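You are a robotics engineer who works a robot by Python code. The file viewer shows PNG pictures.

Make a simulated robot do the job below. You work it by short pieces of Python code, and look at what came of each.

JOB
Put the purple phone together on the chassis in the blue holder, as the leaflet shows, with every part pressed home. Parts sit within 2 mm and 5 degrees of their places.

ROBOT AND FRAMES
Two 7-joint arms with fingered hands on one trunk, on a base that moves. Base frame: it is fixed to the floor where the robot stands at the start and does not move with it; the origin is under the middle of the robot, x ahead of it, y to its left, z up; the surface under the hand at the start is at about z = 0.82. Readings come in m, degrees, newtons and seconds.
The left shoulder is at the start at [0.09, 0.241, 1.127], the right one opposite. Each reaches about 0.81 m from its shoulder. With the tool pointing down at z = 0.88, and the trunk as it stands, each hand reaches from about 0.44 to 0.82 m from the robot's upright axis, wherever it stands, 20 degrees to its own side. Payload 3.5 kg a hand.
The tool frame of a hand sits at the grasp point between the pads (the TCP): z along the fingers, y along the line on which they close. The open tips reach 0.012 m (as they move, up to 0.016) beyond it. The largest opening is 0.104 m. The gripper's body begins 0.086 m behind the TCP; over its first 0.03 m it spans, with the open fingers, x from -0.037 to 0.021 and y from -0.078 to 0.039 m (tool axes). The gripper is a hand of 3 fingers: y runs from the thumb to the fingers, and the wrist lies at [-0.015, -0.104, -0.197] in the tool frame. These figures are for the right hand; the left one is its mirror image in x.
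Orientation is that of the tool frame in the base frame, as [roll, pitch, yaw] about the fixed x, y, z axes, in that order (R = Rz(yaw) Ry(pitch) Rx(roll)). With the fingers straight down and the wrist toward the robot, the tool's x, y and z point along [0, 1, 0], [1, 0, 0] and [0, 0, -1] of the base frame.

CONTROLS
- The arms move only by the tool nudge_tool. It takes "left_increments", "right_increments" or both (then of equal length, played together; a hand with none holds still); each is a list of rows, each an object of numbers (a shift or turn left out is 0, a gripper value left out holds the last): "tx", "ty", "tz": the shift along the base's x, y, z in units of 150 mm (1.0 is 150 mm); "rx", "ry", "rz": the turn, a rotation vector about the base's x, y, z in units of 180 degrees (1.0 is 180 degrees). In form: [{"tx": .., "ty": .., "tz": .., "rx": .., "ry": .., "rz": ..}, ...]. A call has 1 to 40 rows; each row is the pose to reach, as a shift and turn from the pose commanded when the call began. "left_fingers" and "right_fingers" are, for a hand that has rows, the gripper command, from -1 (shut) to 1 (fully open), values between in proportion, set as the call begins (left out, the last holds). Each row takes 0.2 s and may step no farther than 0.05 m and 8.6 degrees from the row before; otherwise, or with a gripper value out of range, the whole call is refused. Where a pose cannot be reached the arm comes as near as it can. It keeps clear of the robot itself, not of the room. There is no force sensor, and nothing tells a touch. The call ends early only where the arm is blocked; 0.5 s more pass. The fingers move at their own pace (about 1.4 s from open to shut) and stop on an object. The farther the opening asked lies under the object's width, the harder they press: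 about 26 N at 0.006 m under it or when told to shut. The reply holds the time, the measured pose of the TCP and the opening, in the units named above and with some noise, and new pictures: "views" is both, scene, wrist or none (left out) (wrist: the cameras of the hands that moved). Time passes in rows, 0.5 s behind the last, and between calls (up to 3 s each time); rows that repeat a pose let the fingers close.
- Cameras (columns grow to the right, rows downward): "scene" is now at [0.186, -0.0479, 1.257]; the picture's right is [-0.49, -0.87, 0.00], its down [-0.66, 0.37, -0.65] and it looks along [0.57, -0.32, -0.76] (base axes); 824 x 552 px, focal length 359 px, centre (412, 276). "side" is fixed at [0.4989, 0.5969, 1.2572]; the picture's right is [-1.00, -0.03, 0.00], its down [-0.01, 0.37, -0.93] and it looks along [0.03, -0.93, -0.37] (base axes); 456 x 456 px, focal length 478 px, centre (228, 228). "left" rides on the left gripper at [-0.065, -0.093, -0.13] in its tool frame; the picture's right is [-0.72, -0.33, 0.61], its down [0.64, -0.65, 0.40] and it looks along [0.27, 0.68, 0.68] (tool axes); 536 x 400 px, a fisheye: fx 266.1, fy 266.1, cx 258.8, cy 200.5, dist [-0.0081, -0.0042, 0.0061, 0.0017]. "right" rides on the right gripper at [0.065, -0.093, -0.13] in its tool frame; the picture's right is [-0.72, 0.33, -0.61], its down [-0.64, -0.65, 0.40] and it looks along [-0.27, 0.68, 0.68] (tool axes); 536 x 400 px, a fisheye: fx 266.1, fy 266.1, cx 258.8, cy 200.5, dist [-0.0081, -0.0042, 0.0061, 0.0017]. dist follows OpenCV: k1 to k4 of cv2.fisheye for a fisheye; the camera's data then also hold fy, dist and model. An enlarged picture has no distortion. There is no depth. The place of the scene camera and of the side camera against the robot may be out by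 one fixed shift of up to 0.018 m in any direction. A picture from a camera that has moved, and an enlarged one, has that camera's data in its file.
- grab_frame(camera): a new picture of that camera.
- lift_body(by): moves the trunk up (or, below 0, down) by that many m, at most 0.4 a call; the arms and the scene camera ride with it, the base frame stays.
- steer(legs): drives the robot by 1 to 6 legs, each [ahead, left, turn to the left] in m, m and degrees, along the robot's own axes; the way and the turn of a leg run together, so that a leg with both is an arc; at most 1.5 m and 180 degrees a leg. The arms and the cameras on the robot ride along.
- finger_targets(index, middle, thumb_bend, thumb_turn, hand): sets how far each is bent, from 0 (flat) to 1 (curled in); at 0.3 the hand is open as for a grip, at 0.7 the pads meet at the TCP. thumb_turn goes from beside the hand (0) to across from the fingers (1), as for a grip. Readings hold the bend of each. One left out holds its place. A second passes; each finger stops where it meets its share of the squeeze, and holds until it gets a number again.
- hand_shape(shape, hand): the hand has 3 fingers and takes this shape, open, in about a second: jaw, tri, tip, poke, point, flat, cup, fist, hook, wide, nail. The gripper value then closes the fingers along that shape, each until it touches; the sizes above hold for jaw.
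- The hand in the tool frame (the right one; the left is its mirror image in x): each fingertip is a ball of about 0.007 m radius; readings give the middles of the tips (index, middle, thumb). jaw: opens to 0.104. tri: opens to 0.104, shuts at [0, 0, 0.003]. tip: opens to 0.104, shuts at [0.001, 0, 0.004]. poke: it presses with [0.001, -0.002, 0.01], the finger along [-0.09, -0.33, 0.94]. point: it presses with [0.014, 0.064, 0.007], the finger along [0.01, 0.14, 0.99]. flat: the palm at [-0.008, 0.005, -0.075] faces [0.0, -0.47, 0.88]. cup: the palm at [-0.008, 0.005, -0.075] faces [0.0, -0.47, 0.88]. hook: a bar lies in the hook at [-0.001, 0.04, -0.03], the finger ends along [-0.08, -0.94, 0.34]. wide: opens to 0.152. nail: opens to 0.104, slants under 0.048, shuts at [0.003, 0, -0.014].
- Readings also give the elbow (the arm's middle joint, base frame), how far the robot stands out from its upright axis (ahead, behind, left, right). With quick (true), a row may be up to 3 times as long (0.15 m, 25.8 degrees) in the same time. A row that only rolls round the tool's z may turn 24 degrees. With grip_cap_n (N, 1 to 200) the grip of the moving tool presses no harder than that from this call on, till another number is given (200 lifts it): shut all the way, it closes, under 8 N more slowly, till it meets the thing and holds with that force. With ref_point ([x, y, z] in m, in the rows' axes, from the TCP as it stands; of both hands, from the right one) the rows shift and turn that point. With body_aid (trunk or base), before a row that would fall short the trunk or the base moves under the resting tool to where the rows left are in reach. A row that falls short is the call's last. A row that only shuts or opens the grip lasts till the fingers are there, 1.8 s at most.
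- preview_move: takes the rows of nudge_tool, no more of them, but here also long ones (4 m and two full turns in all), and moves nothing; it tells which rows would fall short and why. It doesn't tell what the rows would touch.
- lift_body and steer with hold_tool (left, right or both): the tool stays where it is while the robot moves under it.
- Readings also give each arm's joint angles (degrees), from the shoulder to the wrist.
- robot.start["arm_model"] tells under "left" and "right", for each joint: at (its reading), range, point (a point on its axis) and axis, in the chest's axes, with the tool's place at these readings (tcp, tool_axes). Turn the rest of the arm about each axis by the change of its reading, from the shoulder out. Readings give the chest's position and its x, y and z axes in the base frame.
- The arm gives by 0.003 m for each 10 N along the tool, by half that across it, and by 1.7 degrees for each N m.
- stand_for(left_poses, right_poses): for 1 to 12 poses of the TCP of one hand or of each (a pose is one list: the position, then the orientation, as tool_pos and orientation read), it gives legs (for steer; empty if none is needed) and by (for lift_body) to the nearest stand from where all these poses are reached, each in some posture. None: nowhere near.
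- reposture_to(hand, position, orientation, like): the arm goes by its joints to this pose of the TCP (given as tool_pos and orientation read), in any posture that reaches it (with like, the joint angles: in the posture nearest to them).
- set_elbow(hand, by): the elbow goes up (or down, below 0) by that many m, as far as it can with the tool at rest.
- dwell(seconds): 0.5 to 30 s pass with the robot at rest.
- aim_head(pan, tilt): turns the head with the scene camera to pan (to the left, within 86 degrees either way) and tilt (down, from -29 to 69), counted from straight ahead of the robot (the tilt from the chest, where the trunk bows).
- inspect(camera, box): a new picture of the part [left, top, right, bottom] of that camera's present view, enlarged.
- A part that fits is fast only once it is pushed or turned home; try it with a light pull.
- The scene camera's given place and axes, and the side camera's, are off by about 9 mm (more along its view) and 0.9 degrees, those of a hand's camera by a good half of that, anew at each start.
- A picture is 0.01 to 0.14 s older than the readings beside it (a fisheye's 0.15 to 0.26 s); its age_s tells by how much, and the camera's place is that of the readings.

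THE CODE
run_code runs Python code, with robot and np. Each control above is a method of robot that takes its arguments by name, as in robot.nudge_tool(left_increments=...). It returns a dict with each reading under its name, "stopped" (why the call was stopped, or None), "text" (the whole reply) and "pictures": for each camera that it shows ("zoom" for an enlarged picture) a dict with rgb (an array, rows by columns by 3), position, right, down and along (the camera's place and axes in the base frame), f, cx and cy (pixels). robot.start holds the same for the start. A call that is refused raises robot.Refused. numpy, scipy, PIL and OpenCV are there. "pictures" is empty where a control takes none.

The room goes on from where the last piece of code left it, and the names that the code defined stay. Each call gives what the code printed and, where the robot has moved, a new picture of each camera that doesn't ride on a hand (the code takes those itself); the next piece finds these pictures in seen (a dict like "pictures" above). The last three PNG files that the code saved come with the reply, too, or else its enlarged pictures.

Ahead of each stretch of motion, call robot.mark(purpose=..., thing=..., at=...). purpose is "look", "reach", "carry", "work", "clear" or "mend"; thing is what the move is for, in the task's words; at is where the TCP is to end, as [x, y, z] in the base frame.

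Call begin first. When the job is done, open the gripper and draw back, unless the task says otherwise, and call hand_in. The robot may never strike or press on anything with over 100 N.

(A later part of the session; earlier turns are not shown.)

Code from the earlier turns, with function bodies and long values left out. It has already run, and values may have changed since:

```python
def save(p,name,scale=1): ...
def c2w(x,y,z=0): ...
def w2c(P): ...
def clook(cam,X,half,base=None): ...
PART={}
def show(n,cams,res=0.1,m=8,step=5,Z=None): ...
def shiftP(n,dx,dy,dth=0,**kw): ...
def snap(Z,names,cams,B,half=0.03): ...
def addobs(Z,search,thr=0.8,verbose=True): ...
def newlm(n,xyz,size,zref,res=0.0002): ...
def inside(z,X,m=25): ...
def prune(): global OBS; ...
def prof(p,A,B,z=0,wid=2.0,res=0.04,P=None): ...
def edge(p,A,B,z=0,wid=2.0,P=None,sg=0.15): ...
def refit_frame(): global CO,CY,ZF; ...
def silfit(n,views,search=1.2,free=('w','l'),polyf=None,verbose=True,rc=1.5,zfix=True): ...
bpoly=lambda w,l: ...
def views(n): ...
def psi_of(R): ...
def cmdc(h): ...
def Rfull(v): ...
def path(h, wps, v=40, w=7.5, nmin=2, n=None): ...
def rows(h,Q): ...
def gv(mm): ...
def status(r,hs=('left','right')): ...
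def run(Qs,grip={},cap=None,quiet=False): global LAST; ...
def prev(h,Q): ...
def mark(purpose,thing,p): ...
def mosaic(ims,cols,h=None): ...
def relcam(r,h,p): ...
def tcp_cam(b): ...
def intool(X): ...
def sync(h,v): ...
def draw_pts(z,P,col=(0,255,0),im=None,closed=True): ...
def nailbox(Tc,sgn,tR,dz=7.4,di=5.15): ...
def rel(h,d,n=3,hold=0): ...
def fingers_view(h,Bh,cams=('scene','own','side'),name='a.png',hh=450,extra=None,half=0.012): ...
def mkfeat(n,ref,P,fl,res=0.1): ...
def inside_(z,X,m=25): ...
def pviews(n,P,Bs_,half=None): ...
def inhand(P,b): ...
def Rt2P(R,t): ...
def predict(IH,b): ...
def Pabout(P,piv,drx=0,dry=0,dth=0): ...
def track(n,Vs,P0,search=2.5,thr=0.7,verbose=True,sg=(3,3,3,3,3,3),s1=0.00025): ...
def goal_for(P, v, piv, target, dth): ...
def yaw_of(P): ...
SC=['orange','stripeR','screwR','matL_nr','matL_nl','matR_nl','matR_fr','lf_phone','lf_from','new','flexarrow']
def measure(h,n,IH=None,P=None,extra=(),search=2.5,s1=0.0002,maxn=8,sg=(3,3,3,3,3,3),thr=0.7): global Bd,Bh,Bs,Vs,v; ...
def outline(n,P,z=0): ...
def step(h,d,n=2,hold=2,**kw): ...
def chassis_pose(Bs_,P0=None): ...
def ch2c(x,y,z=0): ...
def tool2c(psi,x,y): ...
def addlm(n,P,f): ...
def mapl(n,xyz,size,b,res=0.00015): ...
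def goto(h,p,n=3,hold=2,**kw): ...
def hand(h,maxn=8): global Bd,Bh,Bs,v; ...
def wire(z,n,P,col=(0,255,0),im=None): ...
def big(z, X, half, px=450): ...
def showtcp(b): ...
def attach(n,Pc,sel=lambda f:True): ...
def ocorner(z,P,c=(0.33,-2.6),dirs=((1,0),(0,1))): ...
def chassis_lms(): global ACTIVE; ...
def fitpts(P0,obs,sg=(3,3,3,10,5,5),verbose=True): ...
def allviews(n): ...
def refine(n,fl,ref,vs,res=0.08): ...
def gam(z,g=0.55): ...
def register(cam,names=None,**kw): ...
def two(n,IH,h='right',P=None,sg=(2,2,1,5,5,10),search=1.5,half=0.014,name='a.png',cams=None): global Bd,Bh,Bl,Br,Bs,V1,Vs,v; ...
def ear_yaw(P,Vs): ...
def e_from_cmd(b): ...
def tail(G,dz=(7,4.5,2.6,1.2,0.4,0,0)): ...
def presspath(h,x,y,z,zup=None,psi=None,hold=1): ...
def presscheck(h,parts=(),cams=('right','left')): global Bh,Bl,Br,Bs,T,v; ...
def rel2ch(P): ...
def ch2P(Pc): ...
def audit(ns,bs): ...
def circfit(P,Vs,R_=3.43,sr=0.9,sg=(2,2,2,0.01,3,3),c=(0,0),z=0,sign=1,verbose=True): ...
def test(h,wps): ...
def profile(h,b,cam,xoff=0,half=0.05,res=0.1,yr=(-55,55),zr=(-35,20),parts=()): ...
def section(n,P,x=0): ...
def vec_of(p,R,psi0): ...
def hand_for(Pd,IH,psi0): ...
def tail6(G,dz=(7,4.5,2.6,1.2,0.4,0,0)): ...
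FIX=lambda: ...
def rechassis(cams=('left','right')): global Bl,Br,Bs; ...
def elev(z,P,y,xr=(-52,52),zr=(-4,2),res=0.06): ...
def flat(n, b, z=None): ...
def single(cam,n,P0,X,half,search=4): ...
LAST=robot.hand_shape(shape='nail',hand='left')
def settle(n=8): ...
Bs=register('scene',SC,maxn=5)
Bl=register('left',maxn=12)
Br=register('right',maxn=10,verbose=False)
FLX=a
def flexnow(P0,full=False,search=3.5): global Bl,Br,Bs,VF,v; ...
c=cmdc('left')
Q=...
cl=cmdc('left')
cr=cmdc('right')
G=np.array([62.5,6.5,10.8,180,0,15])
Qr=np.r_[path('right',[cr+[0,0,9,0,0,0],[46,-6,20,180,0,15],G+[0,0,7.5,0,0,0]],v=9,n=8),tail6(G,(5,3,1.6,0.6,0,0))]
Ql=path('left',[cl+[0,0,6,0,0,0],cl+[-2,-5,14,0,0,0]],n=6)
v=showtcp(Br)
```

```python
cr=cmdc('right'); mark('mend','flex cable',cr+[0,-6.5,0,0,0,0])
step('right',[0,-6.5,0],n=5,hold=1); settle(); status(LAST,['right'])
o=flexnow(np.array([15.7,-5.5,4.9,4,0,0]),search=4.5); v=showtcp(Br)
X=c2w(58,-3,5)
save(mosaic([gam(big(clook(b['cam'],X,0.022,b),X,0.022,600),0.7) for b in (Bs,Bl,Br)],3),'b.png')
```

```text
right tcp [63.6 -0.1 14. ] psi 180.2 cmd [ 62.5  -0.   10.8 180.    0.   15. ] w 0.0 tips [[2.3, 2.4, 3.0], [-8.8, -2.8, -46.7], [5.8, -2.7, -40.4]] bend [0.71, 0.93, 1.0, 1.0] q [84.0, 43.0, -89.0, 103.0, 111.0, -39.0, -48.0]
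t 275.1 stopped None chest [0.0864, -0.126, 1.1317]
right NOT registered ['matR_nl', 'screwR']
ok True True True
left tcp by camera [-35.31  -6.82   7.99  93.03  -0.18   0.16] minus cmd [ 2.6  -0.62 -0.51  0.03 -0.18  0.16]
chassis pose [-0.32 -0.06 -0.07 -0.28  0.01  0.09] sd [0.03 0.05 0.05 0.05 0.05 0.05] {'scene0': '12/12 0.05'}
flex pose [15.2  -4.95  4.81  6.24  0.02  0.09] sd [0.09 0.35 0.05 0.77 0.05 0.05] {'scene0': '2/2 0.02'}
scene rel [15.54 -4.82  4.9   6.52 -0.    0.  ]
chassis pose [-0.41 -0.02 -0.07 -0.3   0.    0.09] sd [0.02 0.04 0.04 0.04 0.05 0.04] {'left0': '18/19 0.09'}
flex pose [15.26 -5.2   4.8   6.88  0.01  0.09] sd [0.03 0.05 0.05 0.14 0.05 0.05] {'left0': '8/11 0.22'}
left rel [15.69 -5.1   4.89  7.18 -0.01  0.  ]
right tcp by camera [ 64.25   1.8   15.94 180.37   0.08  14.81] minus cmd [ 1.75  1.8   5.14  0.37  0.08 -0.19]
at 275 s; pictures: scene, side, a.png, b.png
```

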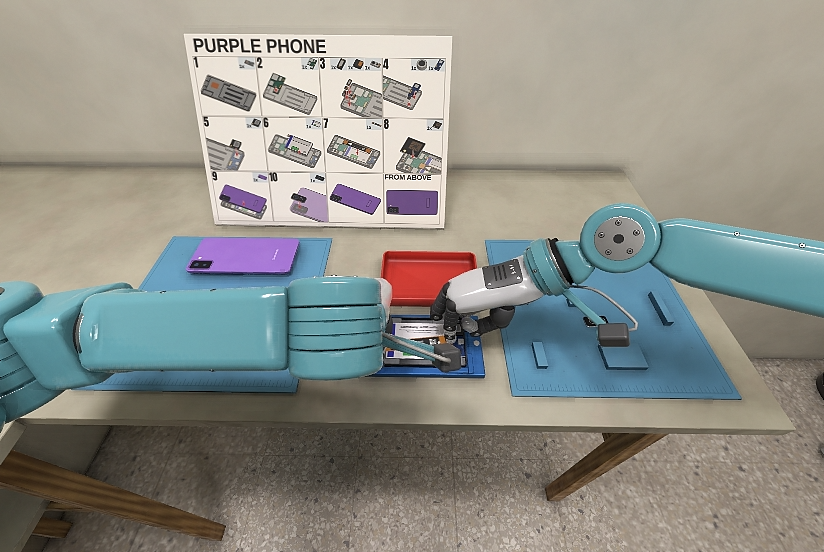

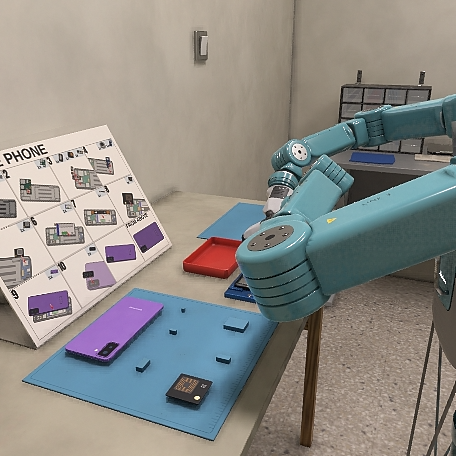

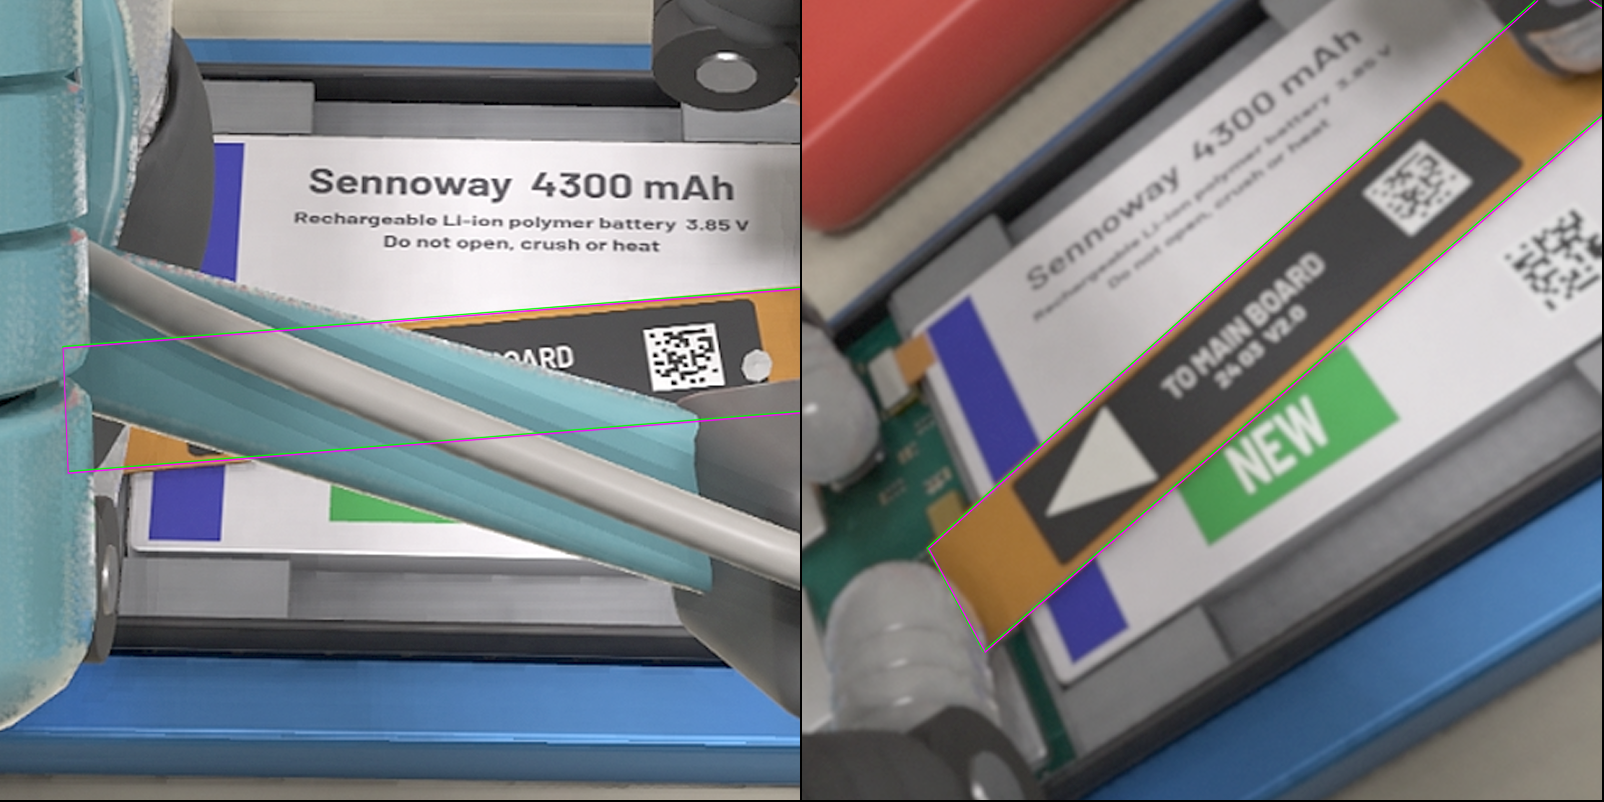

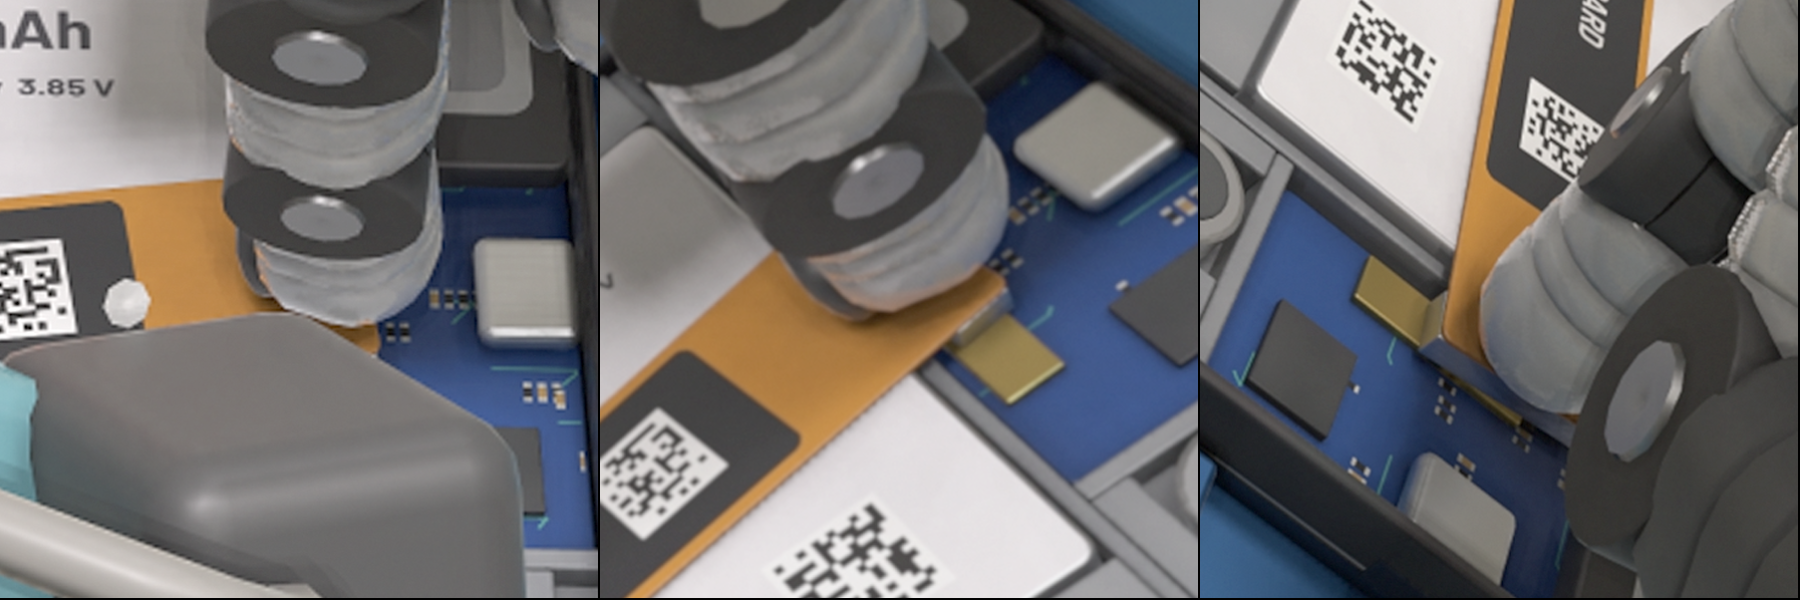

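```python
Br=register('right',maxn=14); Bl=register('left',maxn=12)
tp,tR=tcp_cam(Bl); X=tp+[0,0,0.008]
ims=[gam(big(clook(b['cam'],X,0.03,b),X,0.03,850),0.7) for b in (Br,Bl)]
save(mosaic(ims,2),'a.png')
save(profile('left',Bl,Br,xoff=-2.5,half=0.03,res=0.05,yr=(-30,30),zr=(-28,8)),'b.png')
save(mosaic([Br,Bl],2,h=650),'c.png')
```

```text
right reg n 7 of 26 med 0.11 max 0.22 e [ 0.06 -0.1  -0.26] [ 0.4  0.3 -0.5] 
left reg n 17 of 24 med 0.13 max 0.32 e [-0.12 -0.02 -0.06] [ 0.6 -1.1  0.1]
at 275 s; pictures: a.png, b.png, c.png
```

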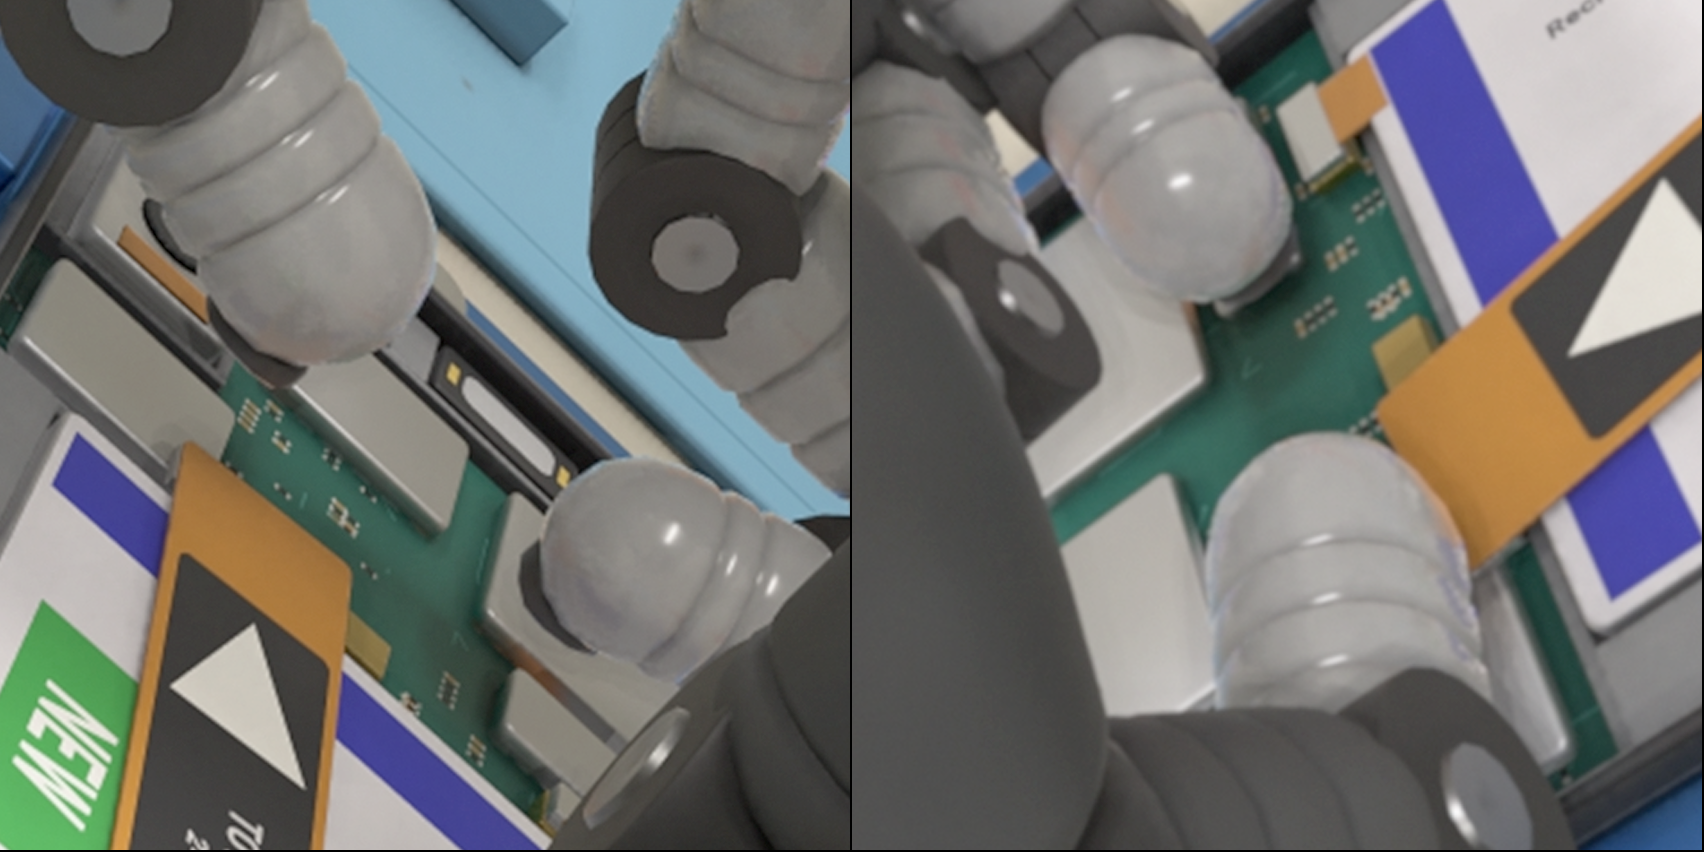

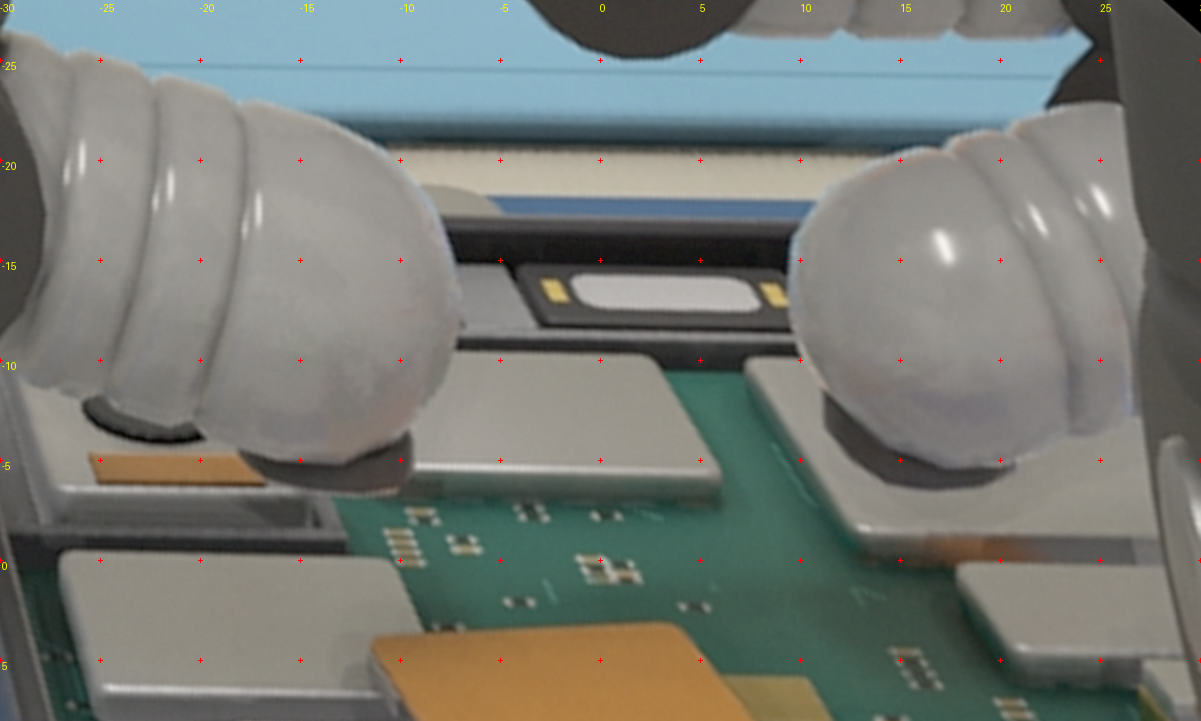

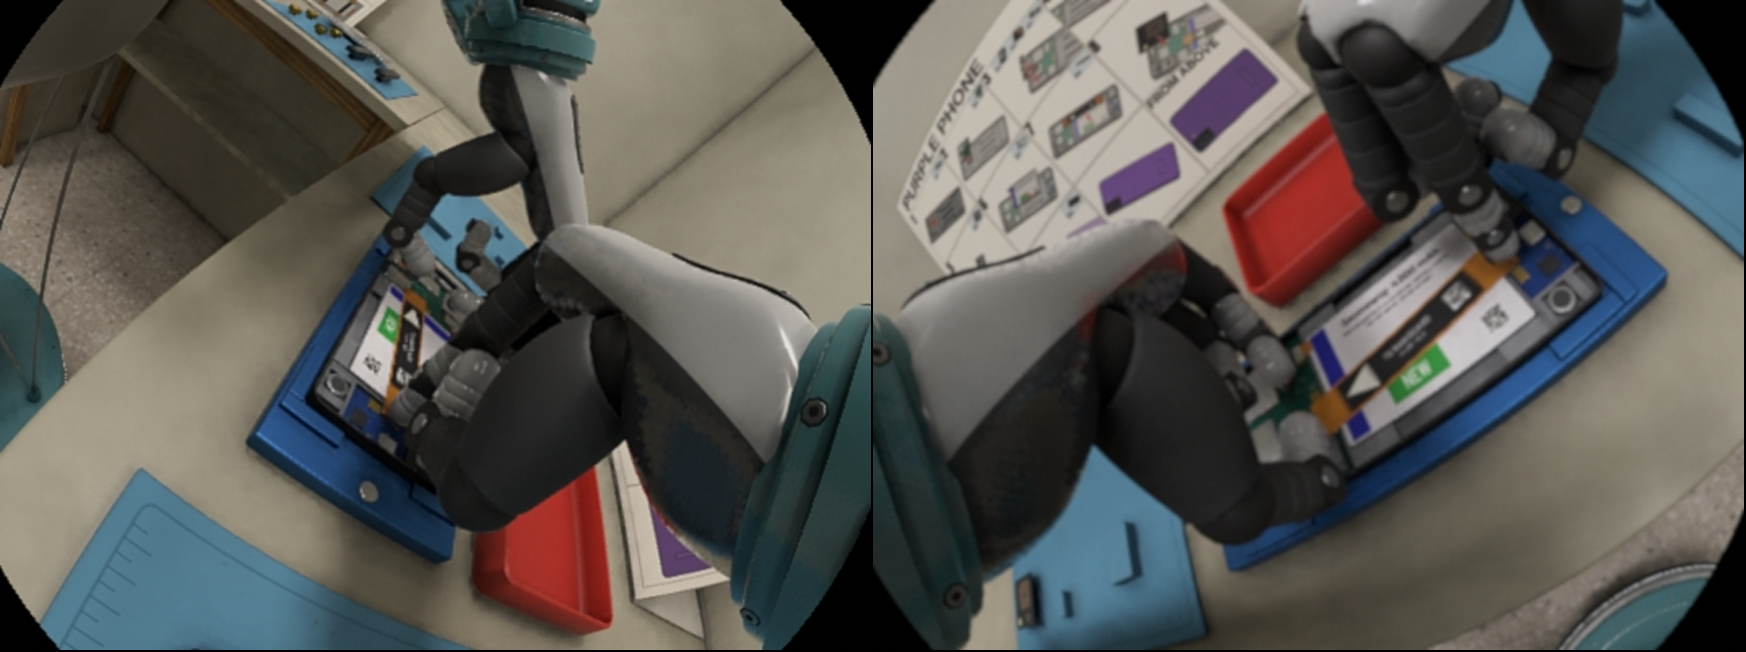

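```python
cl=cmdc('left'); cr=cmdc('right')
Gr=np.array([31.5,-18.3,7.0,180,0,15]); Gl=np.array([-36.6,-10.6,-5.0,95,0,0])
mark('mend','flex cable',Gl)
Qr=np.r_[path('right',[cr+[0,0,7,0,0,0],[47,-9,21,180,0,15],Gr+[0,0,10.5,0,0,0]],v=9,n=8),tail6(Gr,(7.5,5,3,1.3,0.3,0,0))]
Ql=np.r_[path('left',[Gl+[0,0,8,0,0,0]],n=8),tail6(Gl,(6,4.3,2.8,1.5,0.5,0,0))]
run({'left':Ql,'right':Qr},{'left':22},cap=200); settle()
o=flexnow(np.array([15.7,-5.1,4.9,7.2,0,0]),search=2.5)
Br=register('right',maxn=14); Bl=register('left',maxn=12); v=showtcp(Bl)
save(profile('left',Bl,Br,xoff=-2.5,half=0.03,res=0.05,yr=(-30,30),zr=(-28,8)),'b.png')
```

```text
left tcp [-33.8  -8.3  -4.5] psi 95.2 cmd [-36.6 -10.6  -5.   95.    0.    0. ] w 22.5 tips [[-1.6, 19.3, -13.2], [8.2, -3.6, -46.4], [-2.6, -18.8, -14.9]] bend [0.72, 0.93, 0.5, 1.0] q [73.0, 24.0, -84.0, 122.0, 28.0, -102.0, 92.0]
right tcp [ 31.5 -18.5  11.8] psi 180.2 cmd [ 31.5 -18.3   7.  180.    0.   15. ] w 0.0 tips [[1.8, -1.8, 1.7], [-8.8, -2.8, -46.7], [5.8, -2.7, -40.4]] bend [0.71, 0.93, 1.0, 1.0] q [85.0, 40.0, -92.0, 106.0, 104.0, -35.0, -38.0]
t 278.5 stopped None chest [0.0859, -0.126, 1.1318]
right NOT registered ['screwR']
ok True True True
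left tcp by camera [-34.43 -10.47  -3.46  95.2   -0.06  -0.  ] minus cmd [ 2.17  0.13  1.54  0.2  -0.06 -0.  ]
chassis pose [-0.48  0.03 -0.07 -0.32  0.    0.08] sd [0.04 0.1  0.05 0.08 0.05 0.05] {'scene0': '6/6 0.09'}
flex pose [15.25 -5.24  4.81  7.11  0.02  0.08] sd [0.04 0.06 0.05 0.26 0.05 0.05] {'scene0': '4/4 0.02'}
scene rel [15.75 -5.18  4.9   7.43 -0.   -0.  ]
chassis pose [-0.57  0.01 -0.07 -0.32 -0.    0.09] sd [0.04 0.05 0.04 0.05 0.05 0.05] {'left0': '9/9 0.10'}
flex pose [15.11 -5.07  4.79  7.46  0.01  0.09] sd [0.05 0.07 0.05 0.15 0.05 0.05] {'left0': '6/8 0.20'}
left rel [15.7  -4.99  4.89  7.78 -0.   -0.  ]
right reg n 9 of 26 med 0.10 max 0.33 e [ 0.08 -0.21 -0.12] [ 0.8 -1.2 -0.2] 
left reg n 8 of 21 med 0.08 max 0.20 e [0.02 0.   0.03] [-2.2 -0.8  1.9] 
left tcp by camera [-34.41 -10.44  -3.42  95.2   -0.07  -0.02] minus cmd [ 2.19  0.16  1.58  0.2  -0.07 -0.02]
at 278 s; pictures: scene, side, a.png, b.png
```

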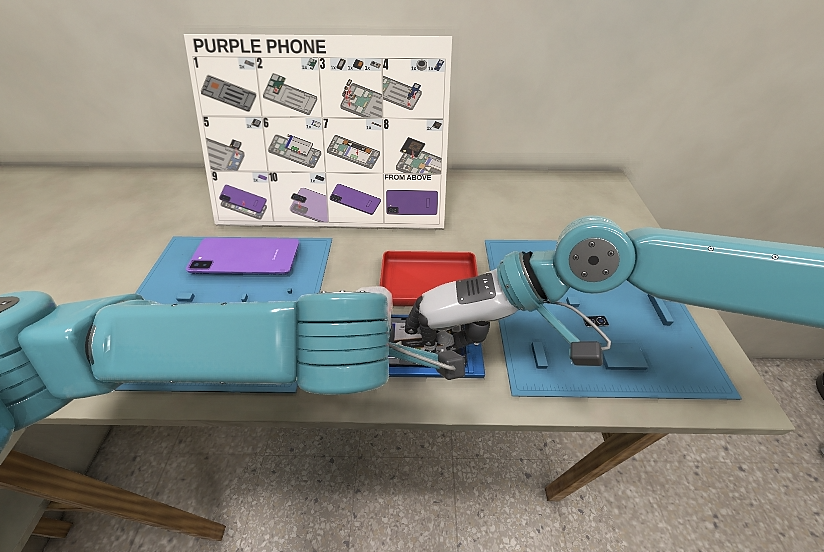

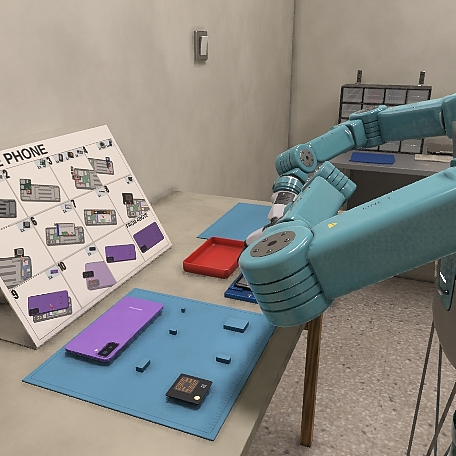

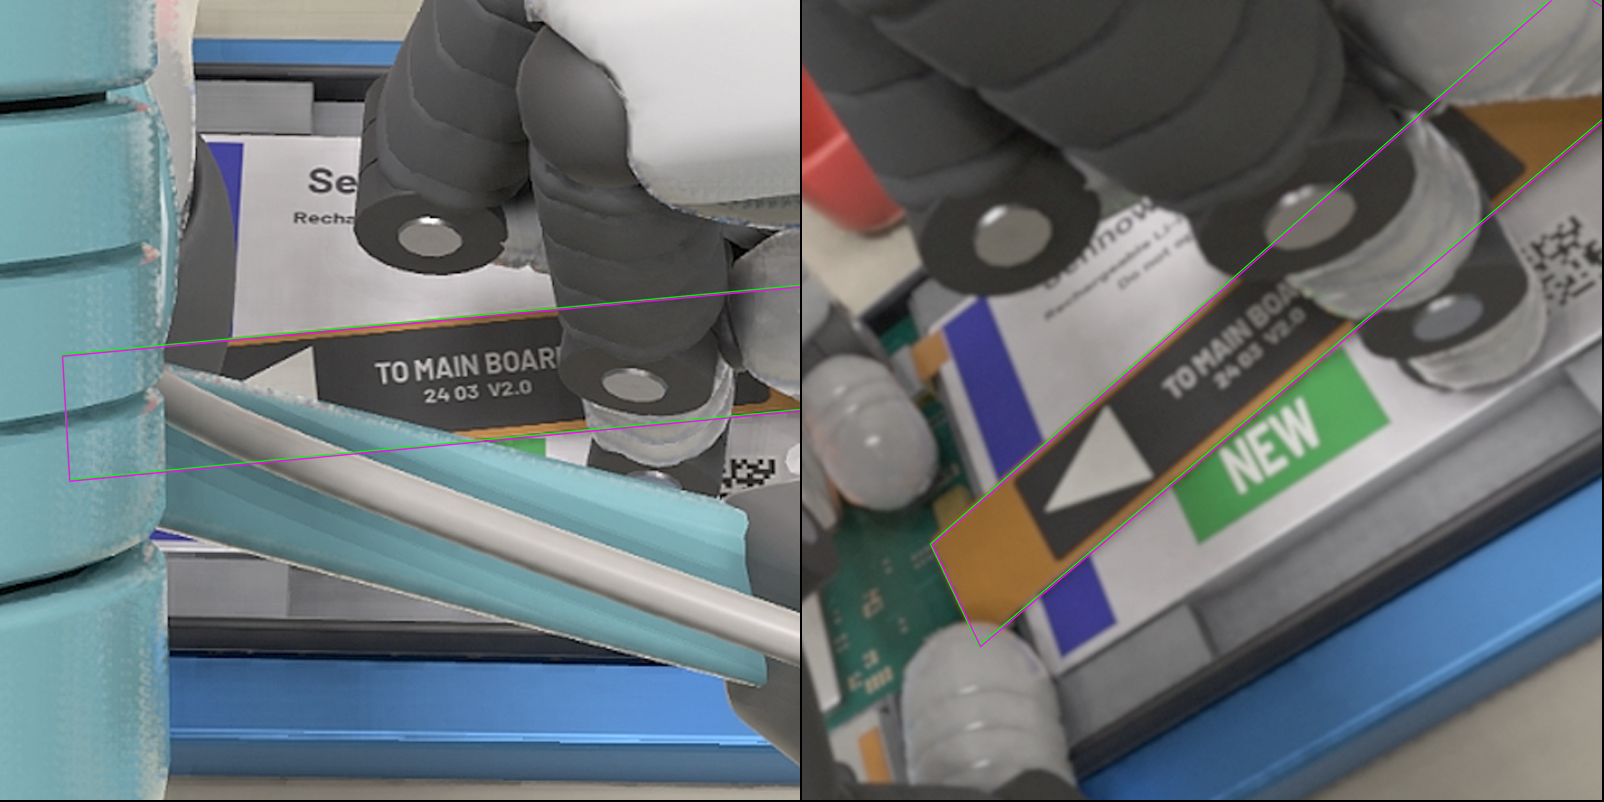

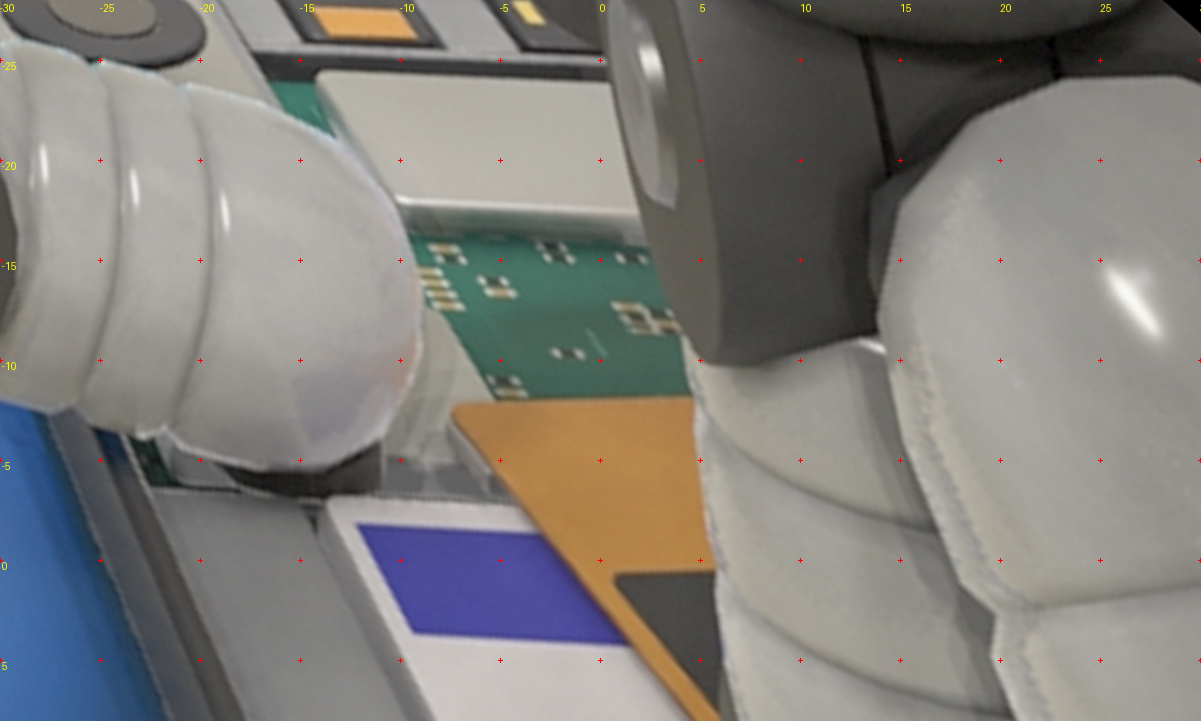

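```python
step('left',[0,6,-0.4],n=4,hold=1); settle(); status(LAST,['left'])
def lookpush(P0):
    global Br,Bl,v,o
    o=flexnow(P0,search=4)
    Br=register('right',maxn=14,verbose=False); Bl=register('left',maxn=12,verbose=False); v=showtcp(Bl)
    save(profile('left',Bl,Br,xoff=-2.5,half=0.03,res=0.05,yr=(-30,30),zr=(-28,8)),'b.png')
lookpush(np.array([15.7,-5.1,4.9,6,0,0]))
```

```text
left tcp [-35.2  -4.3  -5. ] psi 95.1 cmd [-36.6  -4.6  -5.4  95.    0.    0. ] w 21.4 tips [[-2.5, 17.1, -13.4], [8.2, -3.6, -46.4], [-2.8, -20.5, -14.9]] bend [0.72, 0.93, 0.5, 1.0] q [73.0, 24.0, -84.0, 121.0, 28.0, -101.0, 91.0]
t 279.9 stopped None chest [0.0855, -0.127, 1.1319]
right NOT registered ['screwR']
ok True True True
left tcp by camera [-34.03  -5.5   -4.02  95.12   0.02   0.07] minus cmd [ 2.57 -0.9   1.38  0.12  0.02  0.07]
chassis pose [-0.37  0.03 -0.07 -0.24  0.    0.09] sd [0.05 0.07 0.05 0.07 0.05 0.05] {'scene0': '5/6 0.13'}
flex pose [14.12 -2.72  4.81  4.22  0.01  0.09] sd [0.42 1.99 0.05 3.45 0.05 0.05] {'scene0': '1/1 0.00'}
scene rel [14.49 -2.69  4.9   4.46  0.   -0.  ]
chassis pose [-0.52  0.05 -0.07 -0.3  -0.    0.1 ] sd [0.04 0.05 0.04 0.05 0.05 0.05] {'left0': '8/9 0.16'}
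flex pose [15.18 -5.05  4.8   7.41  0.01  0.09] sd [0.05 0.07 0.05 0.15 0.05 0.05] {'left0': '6/8 0.21'}
left rel [15.72 -5.02  4.89  7.71 -0.   -0.  ]
left tcp by camera [-34.42  -5.58  -3.95  95.03   0.02  -0.02] minus cmd [ 2.18 -0.98  1.45  0.03  0.02 -0.02]
at 280 s; pictures: scene, side, a.png, b.png
```

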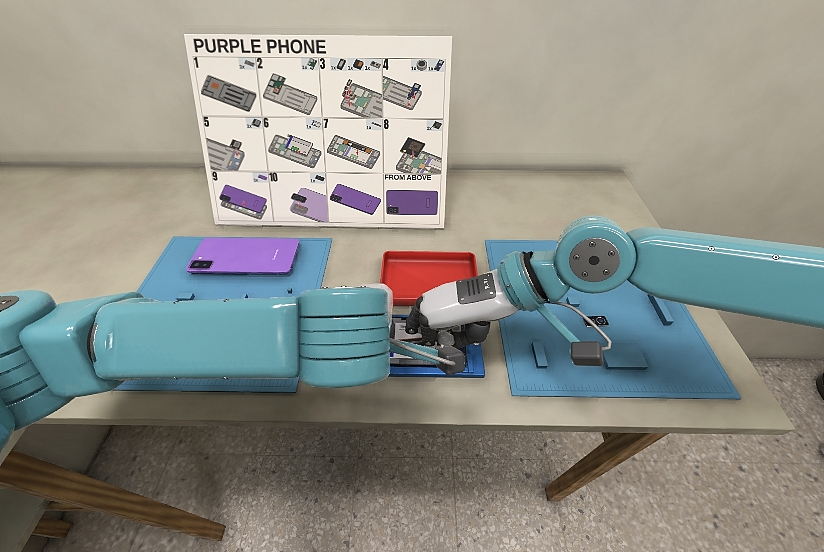

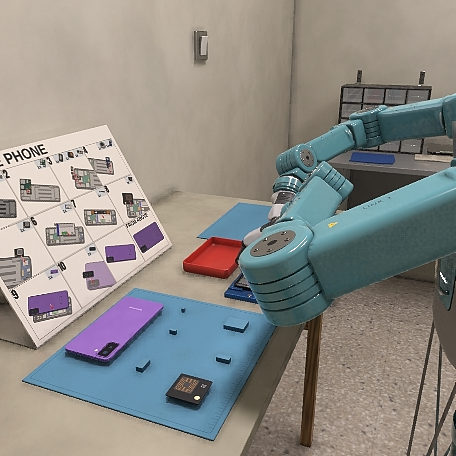

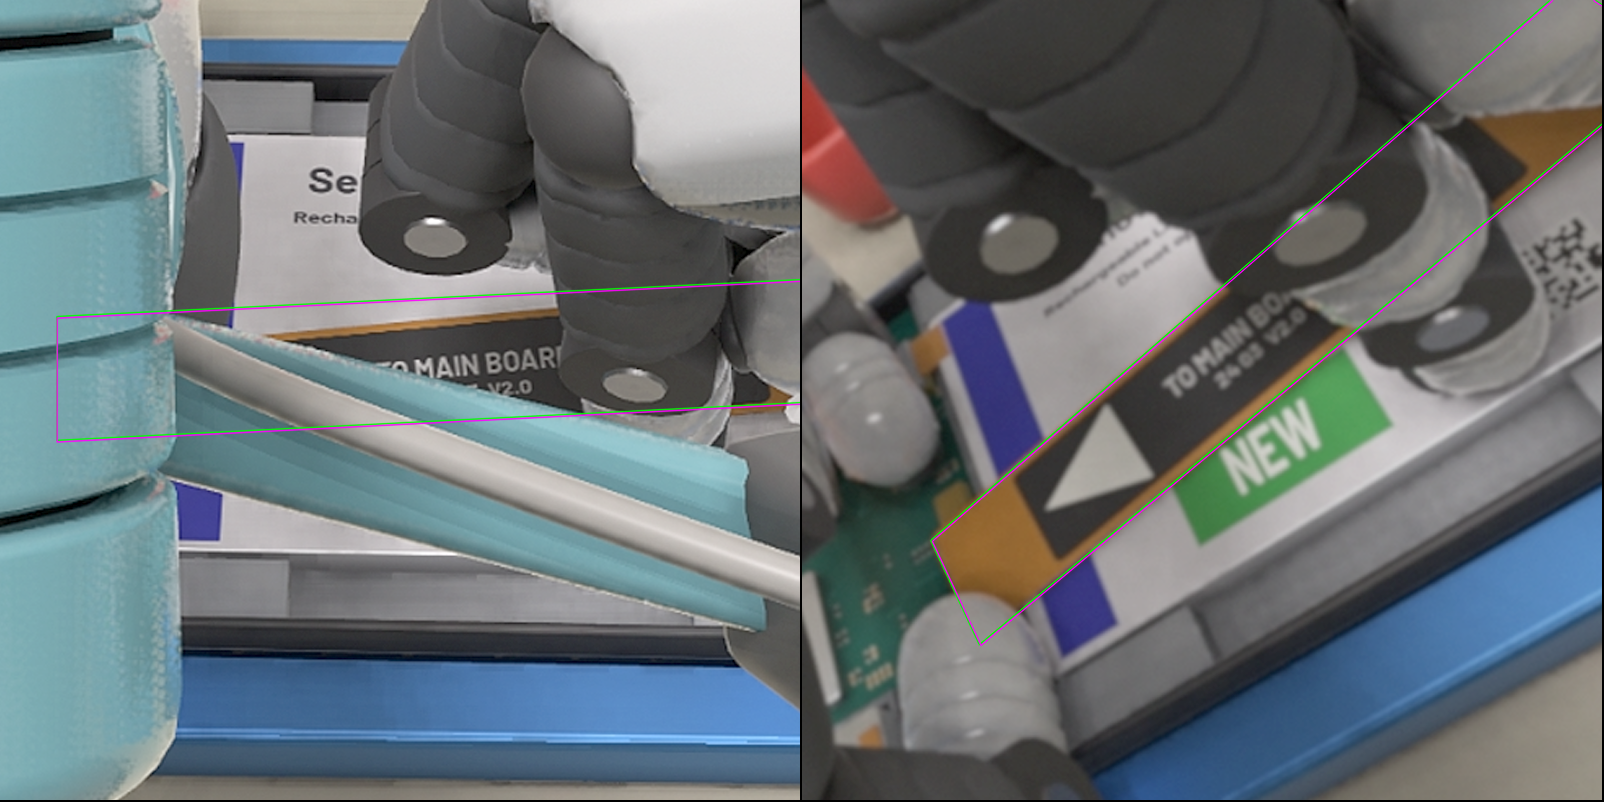

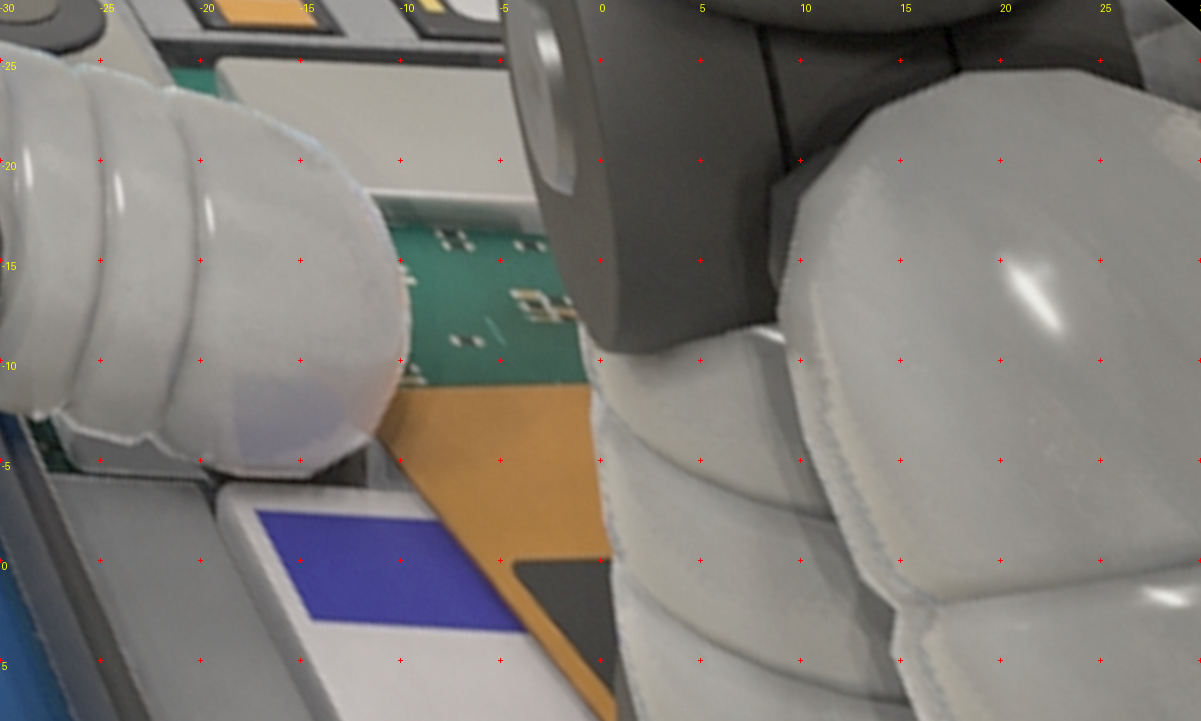

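```python
step('left',[0,3.5,0],n=3,hold=1); settle(); status(LAST,['left'])
lookpush(np.array([15.7,-5.1,4.9,6,0,0]))
```

```text
left tcp [-33.8  -1.9  -4.1] psi 94.9 cmd [-36.6  -1.1  -5.4  95.    0.    0. ] w 23.6 tips [[-1.8, 19.0, -14.2], [8.2, -3.6, -46.4], [-3.1, -17.9, -16.3]] bend [0.71, 0.93, 0.5, 1.0] q [74.0, 24.0, -83.0, 121.0, 28.0, -101.0, 91.0]
t 281.3 stopped None chest [0.0858, -0.1271, 1.1318]
right NOT registered ['screwR']
ok True True True
left tcp by camera [-34.59  -3.11  -3.26  94.89   0.13   0.05] minus cmd [ 2.01 -2.01  2.14 -0.11  0.13  0.05]
chassis pose [-0.41  0.05 -0.07 -0.24  0.    0.09] sd [0.04 0.07 0.05 0.07 0.05 0.05] {'scene0': '6/6 0.11'}
flex pose [13.37 -4.23  4.81  8.42  0.01  0.09] sd [0.08 0.12 0.05 0.2  0.05 0.05] {'scene0': '1/2 0.22'}
scene rel [13.79 -4.21  4.9   8.66 -0.   -0.  ]
chassis pose [-0.36  0.03 -0.07 -0.3  -0.    0.1 ] sd [0.04 0.04 0.04 0.05 0.05 0.05] {'left0': '10/10 0.08'}
flex pose [15.28 -3.91  4.79  5.47  0.01  0.1 ] sd [0.05 0.07 0.05 0.14 0.05 0.05] {'left0': '5/7 0.27'}
left rel [15.65 -3.86  4.89  5.77  0.   -0.  ]
left tcp by camera [-34.07  -2.8   -3.1   95.03   0.09   0.07] minus cmd [ 2.53 -1.7   2.3   0.03  0.09  0.07]
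at 281 s; pictures: scene, side, a.png, b.png
```

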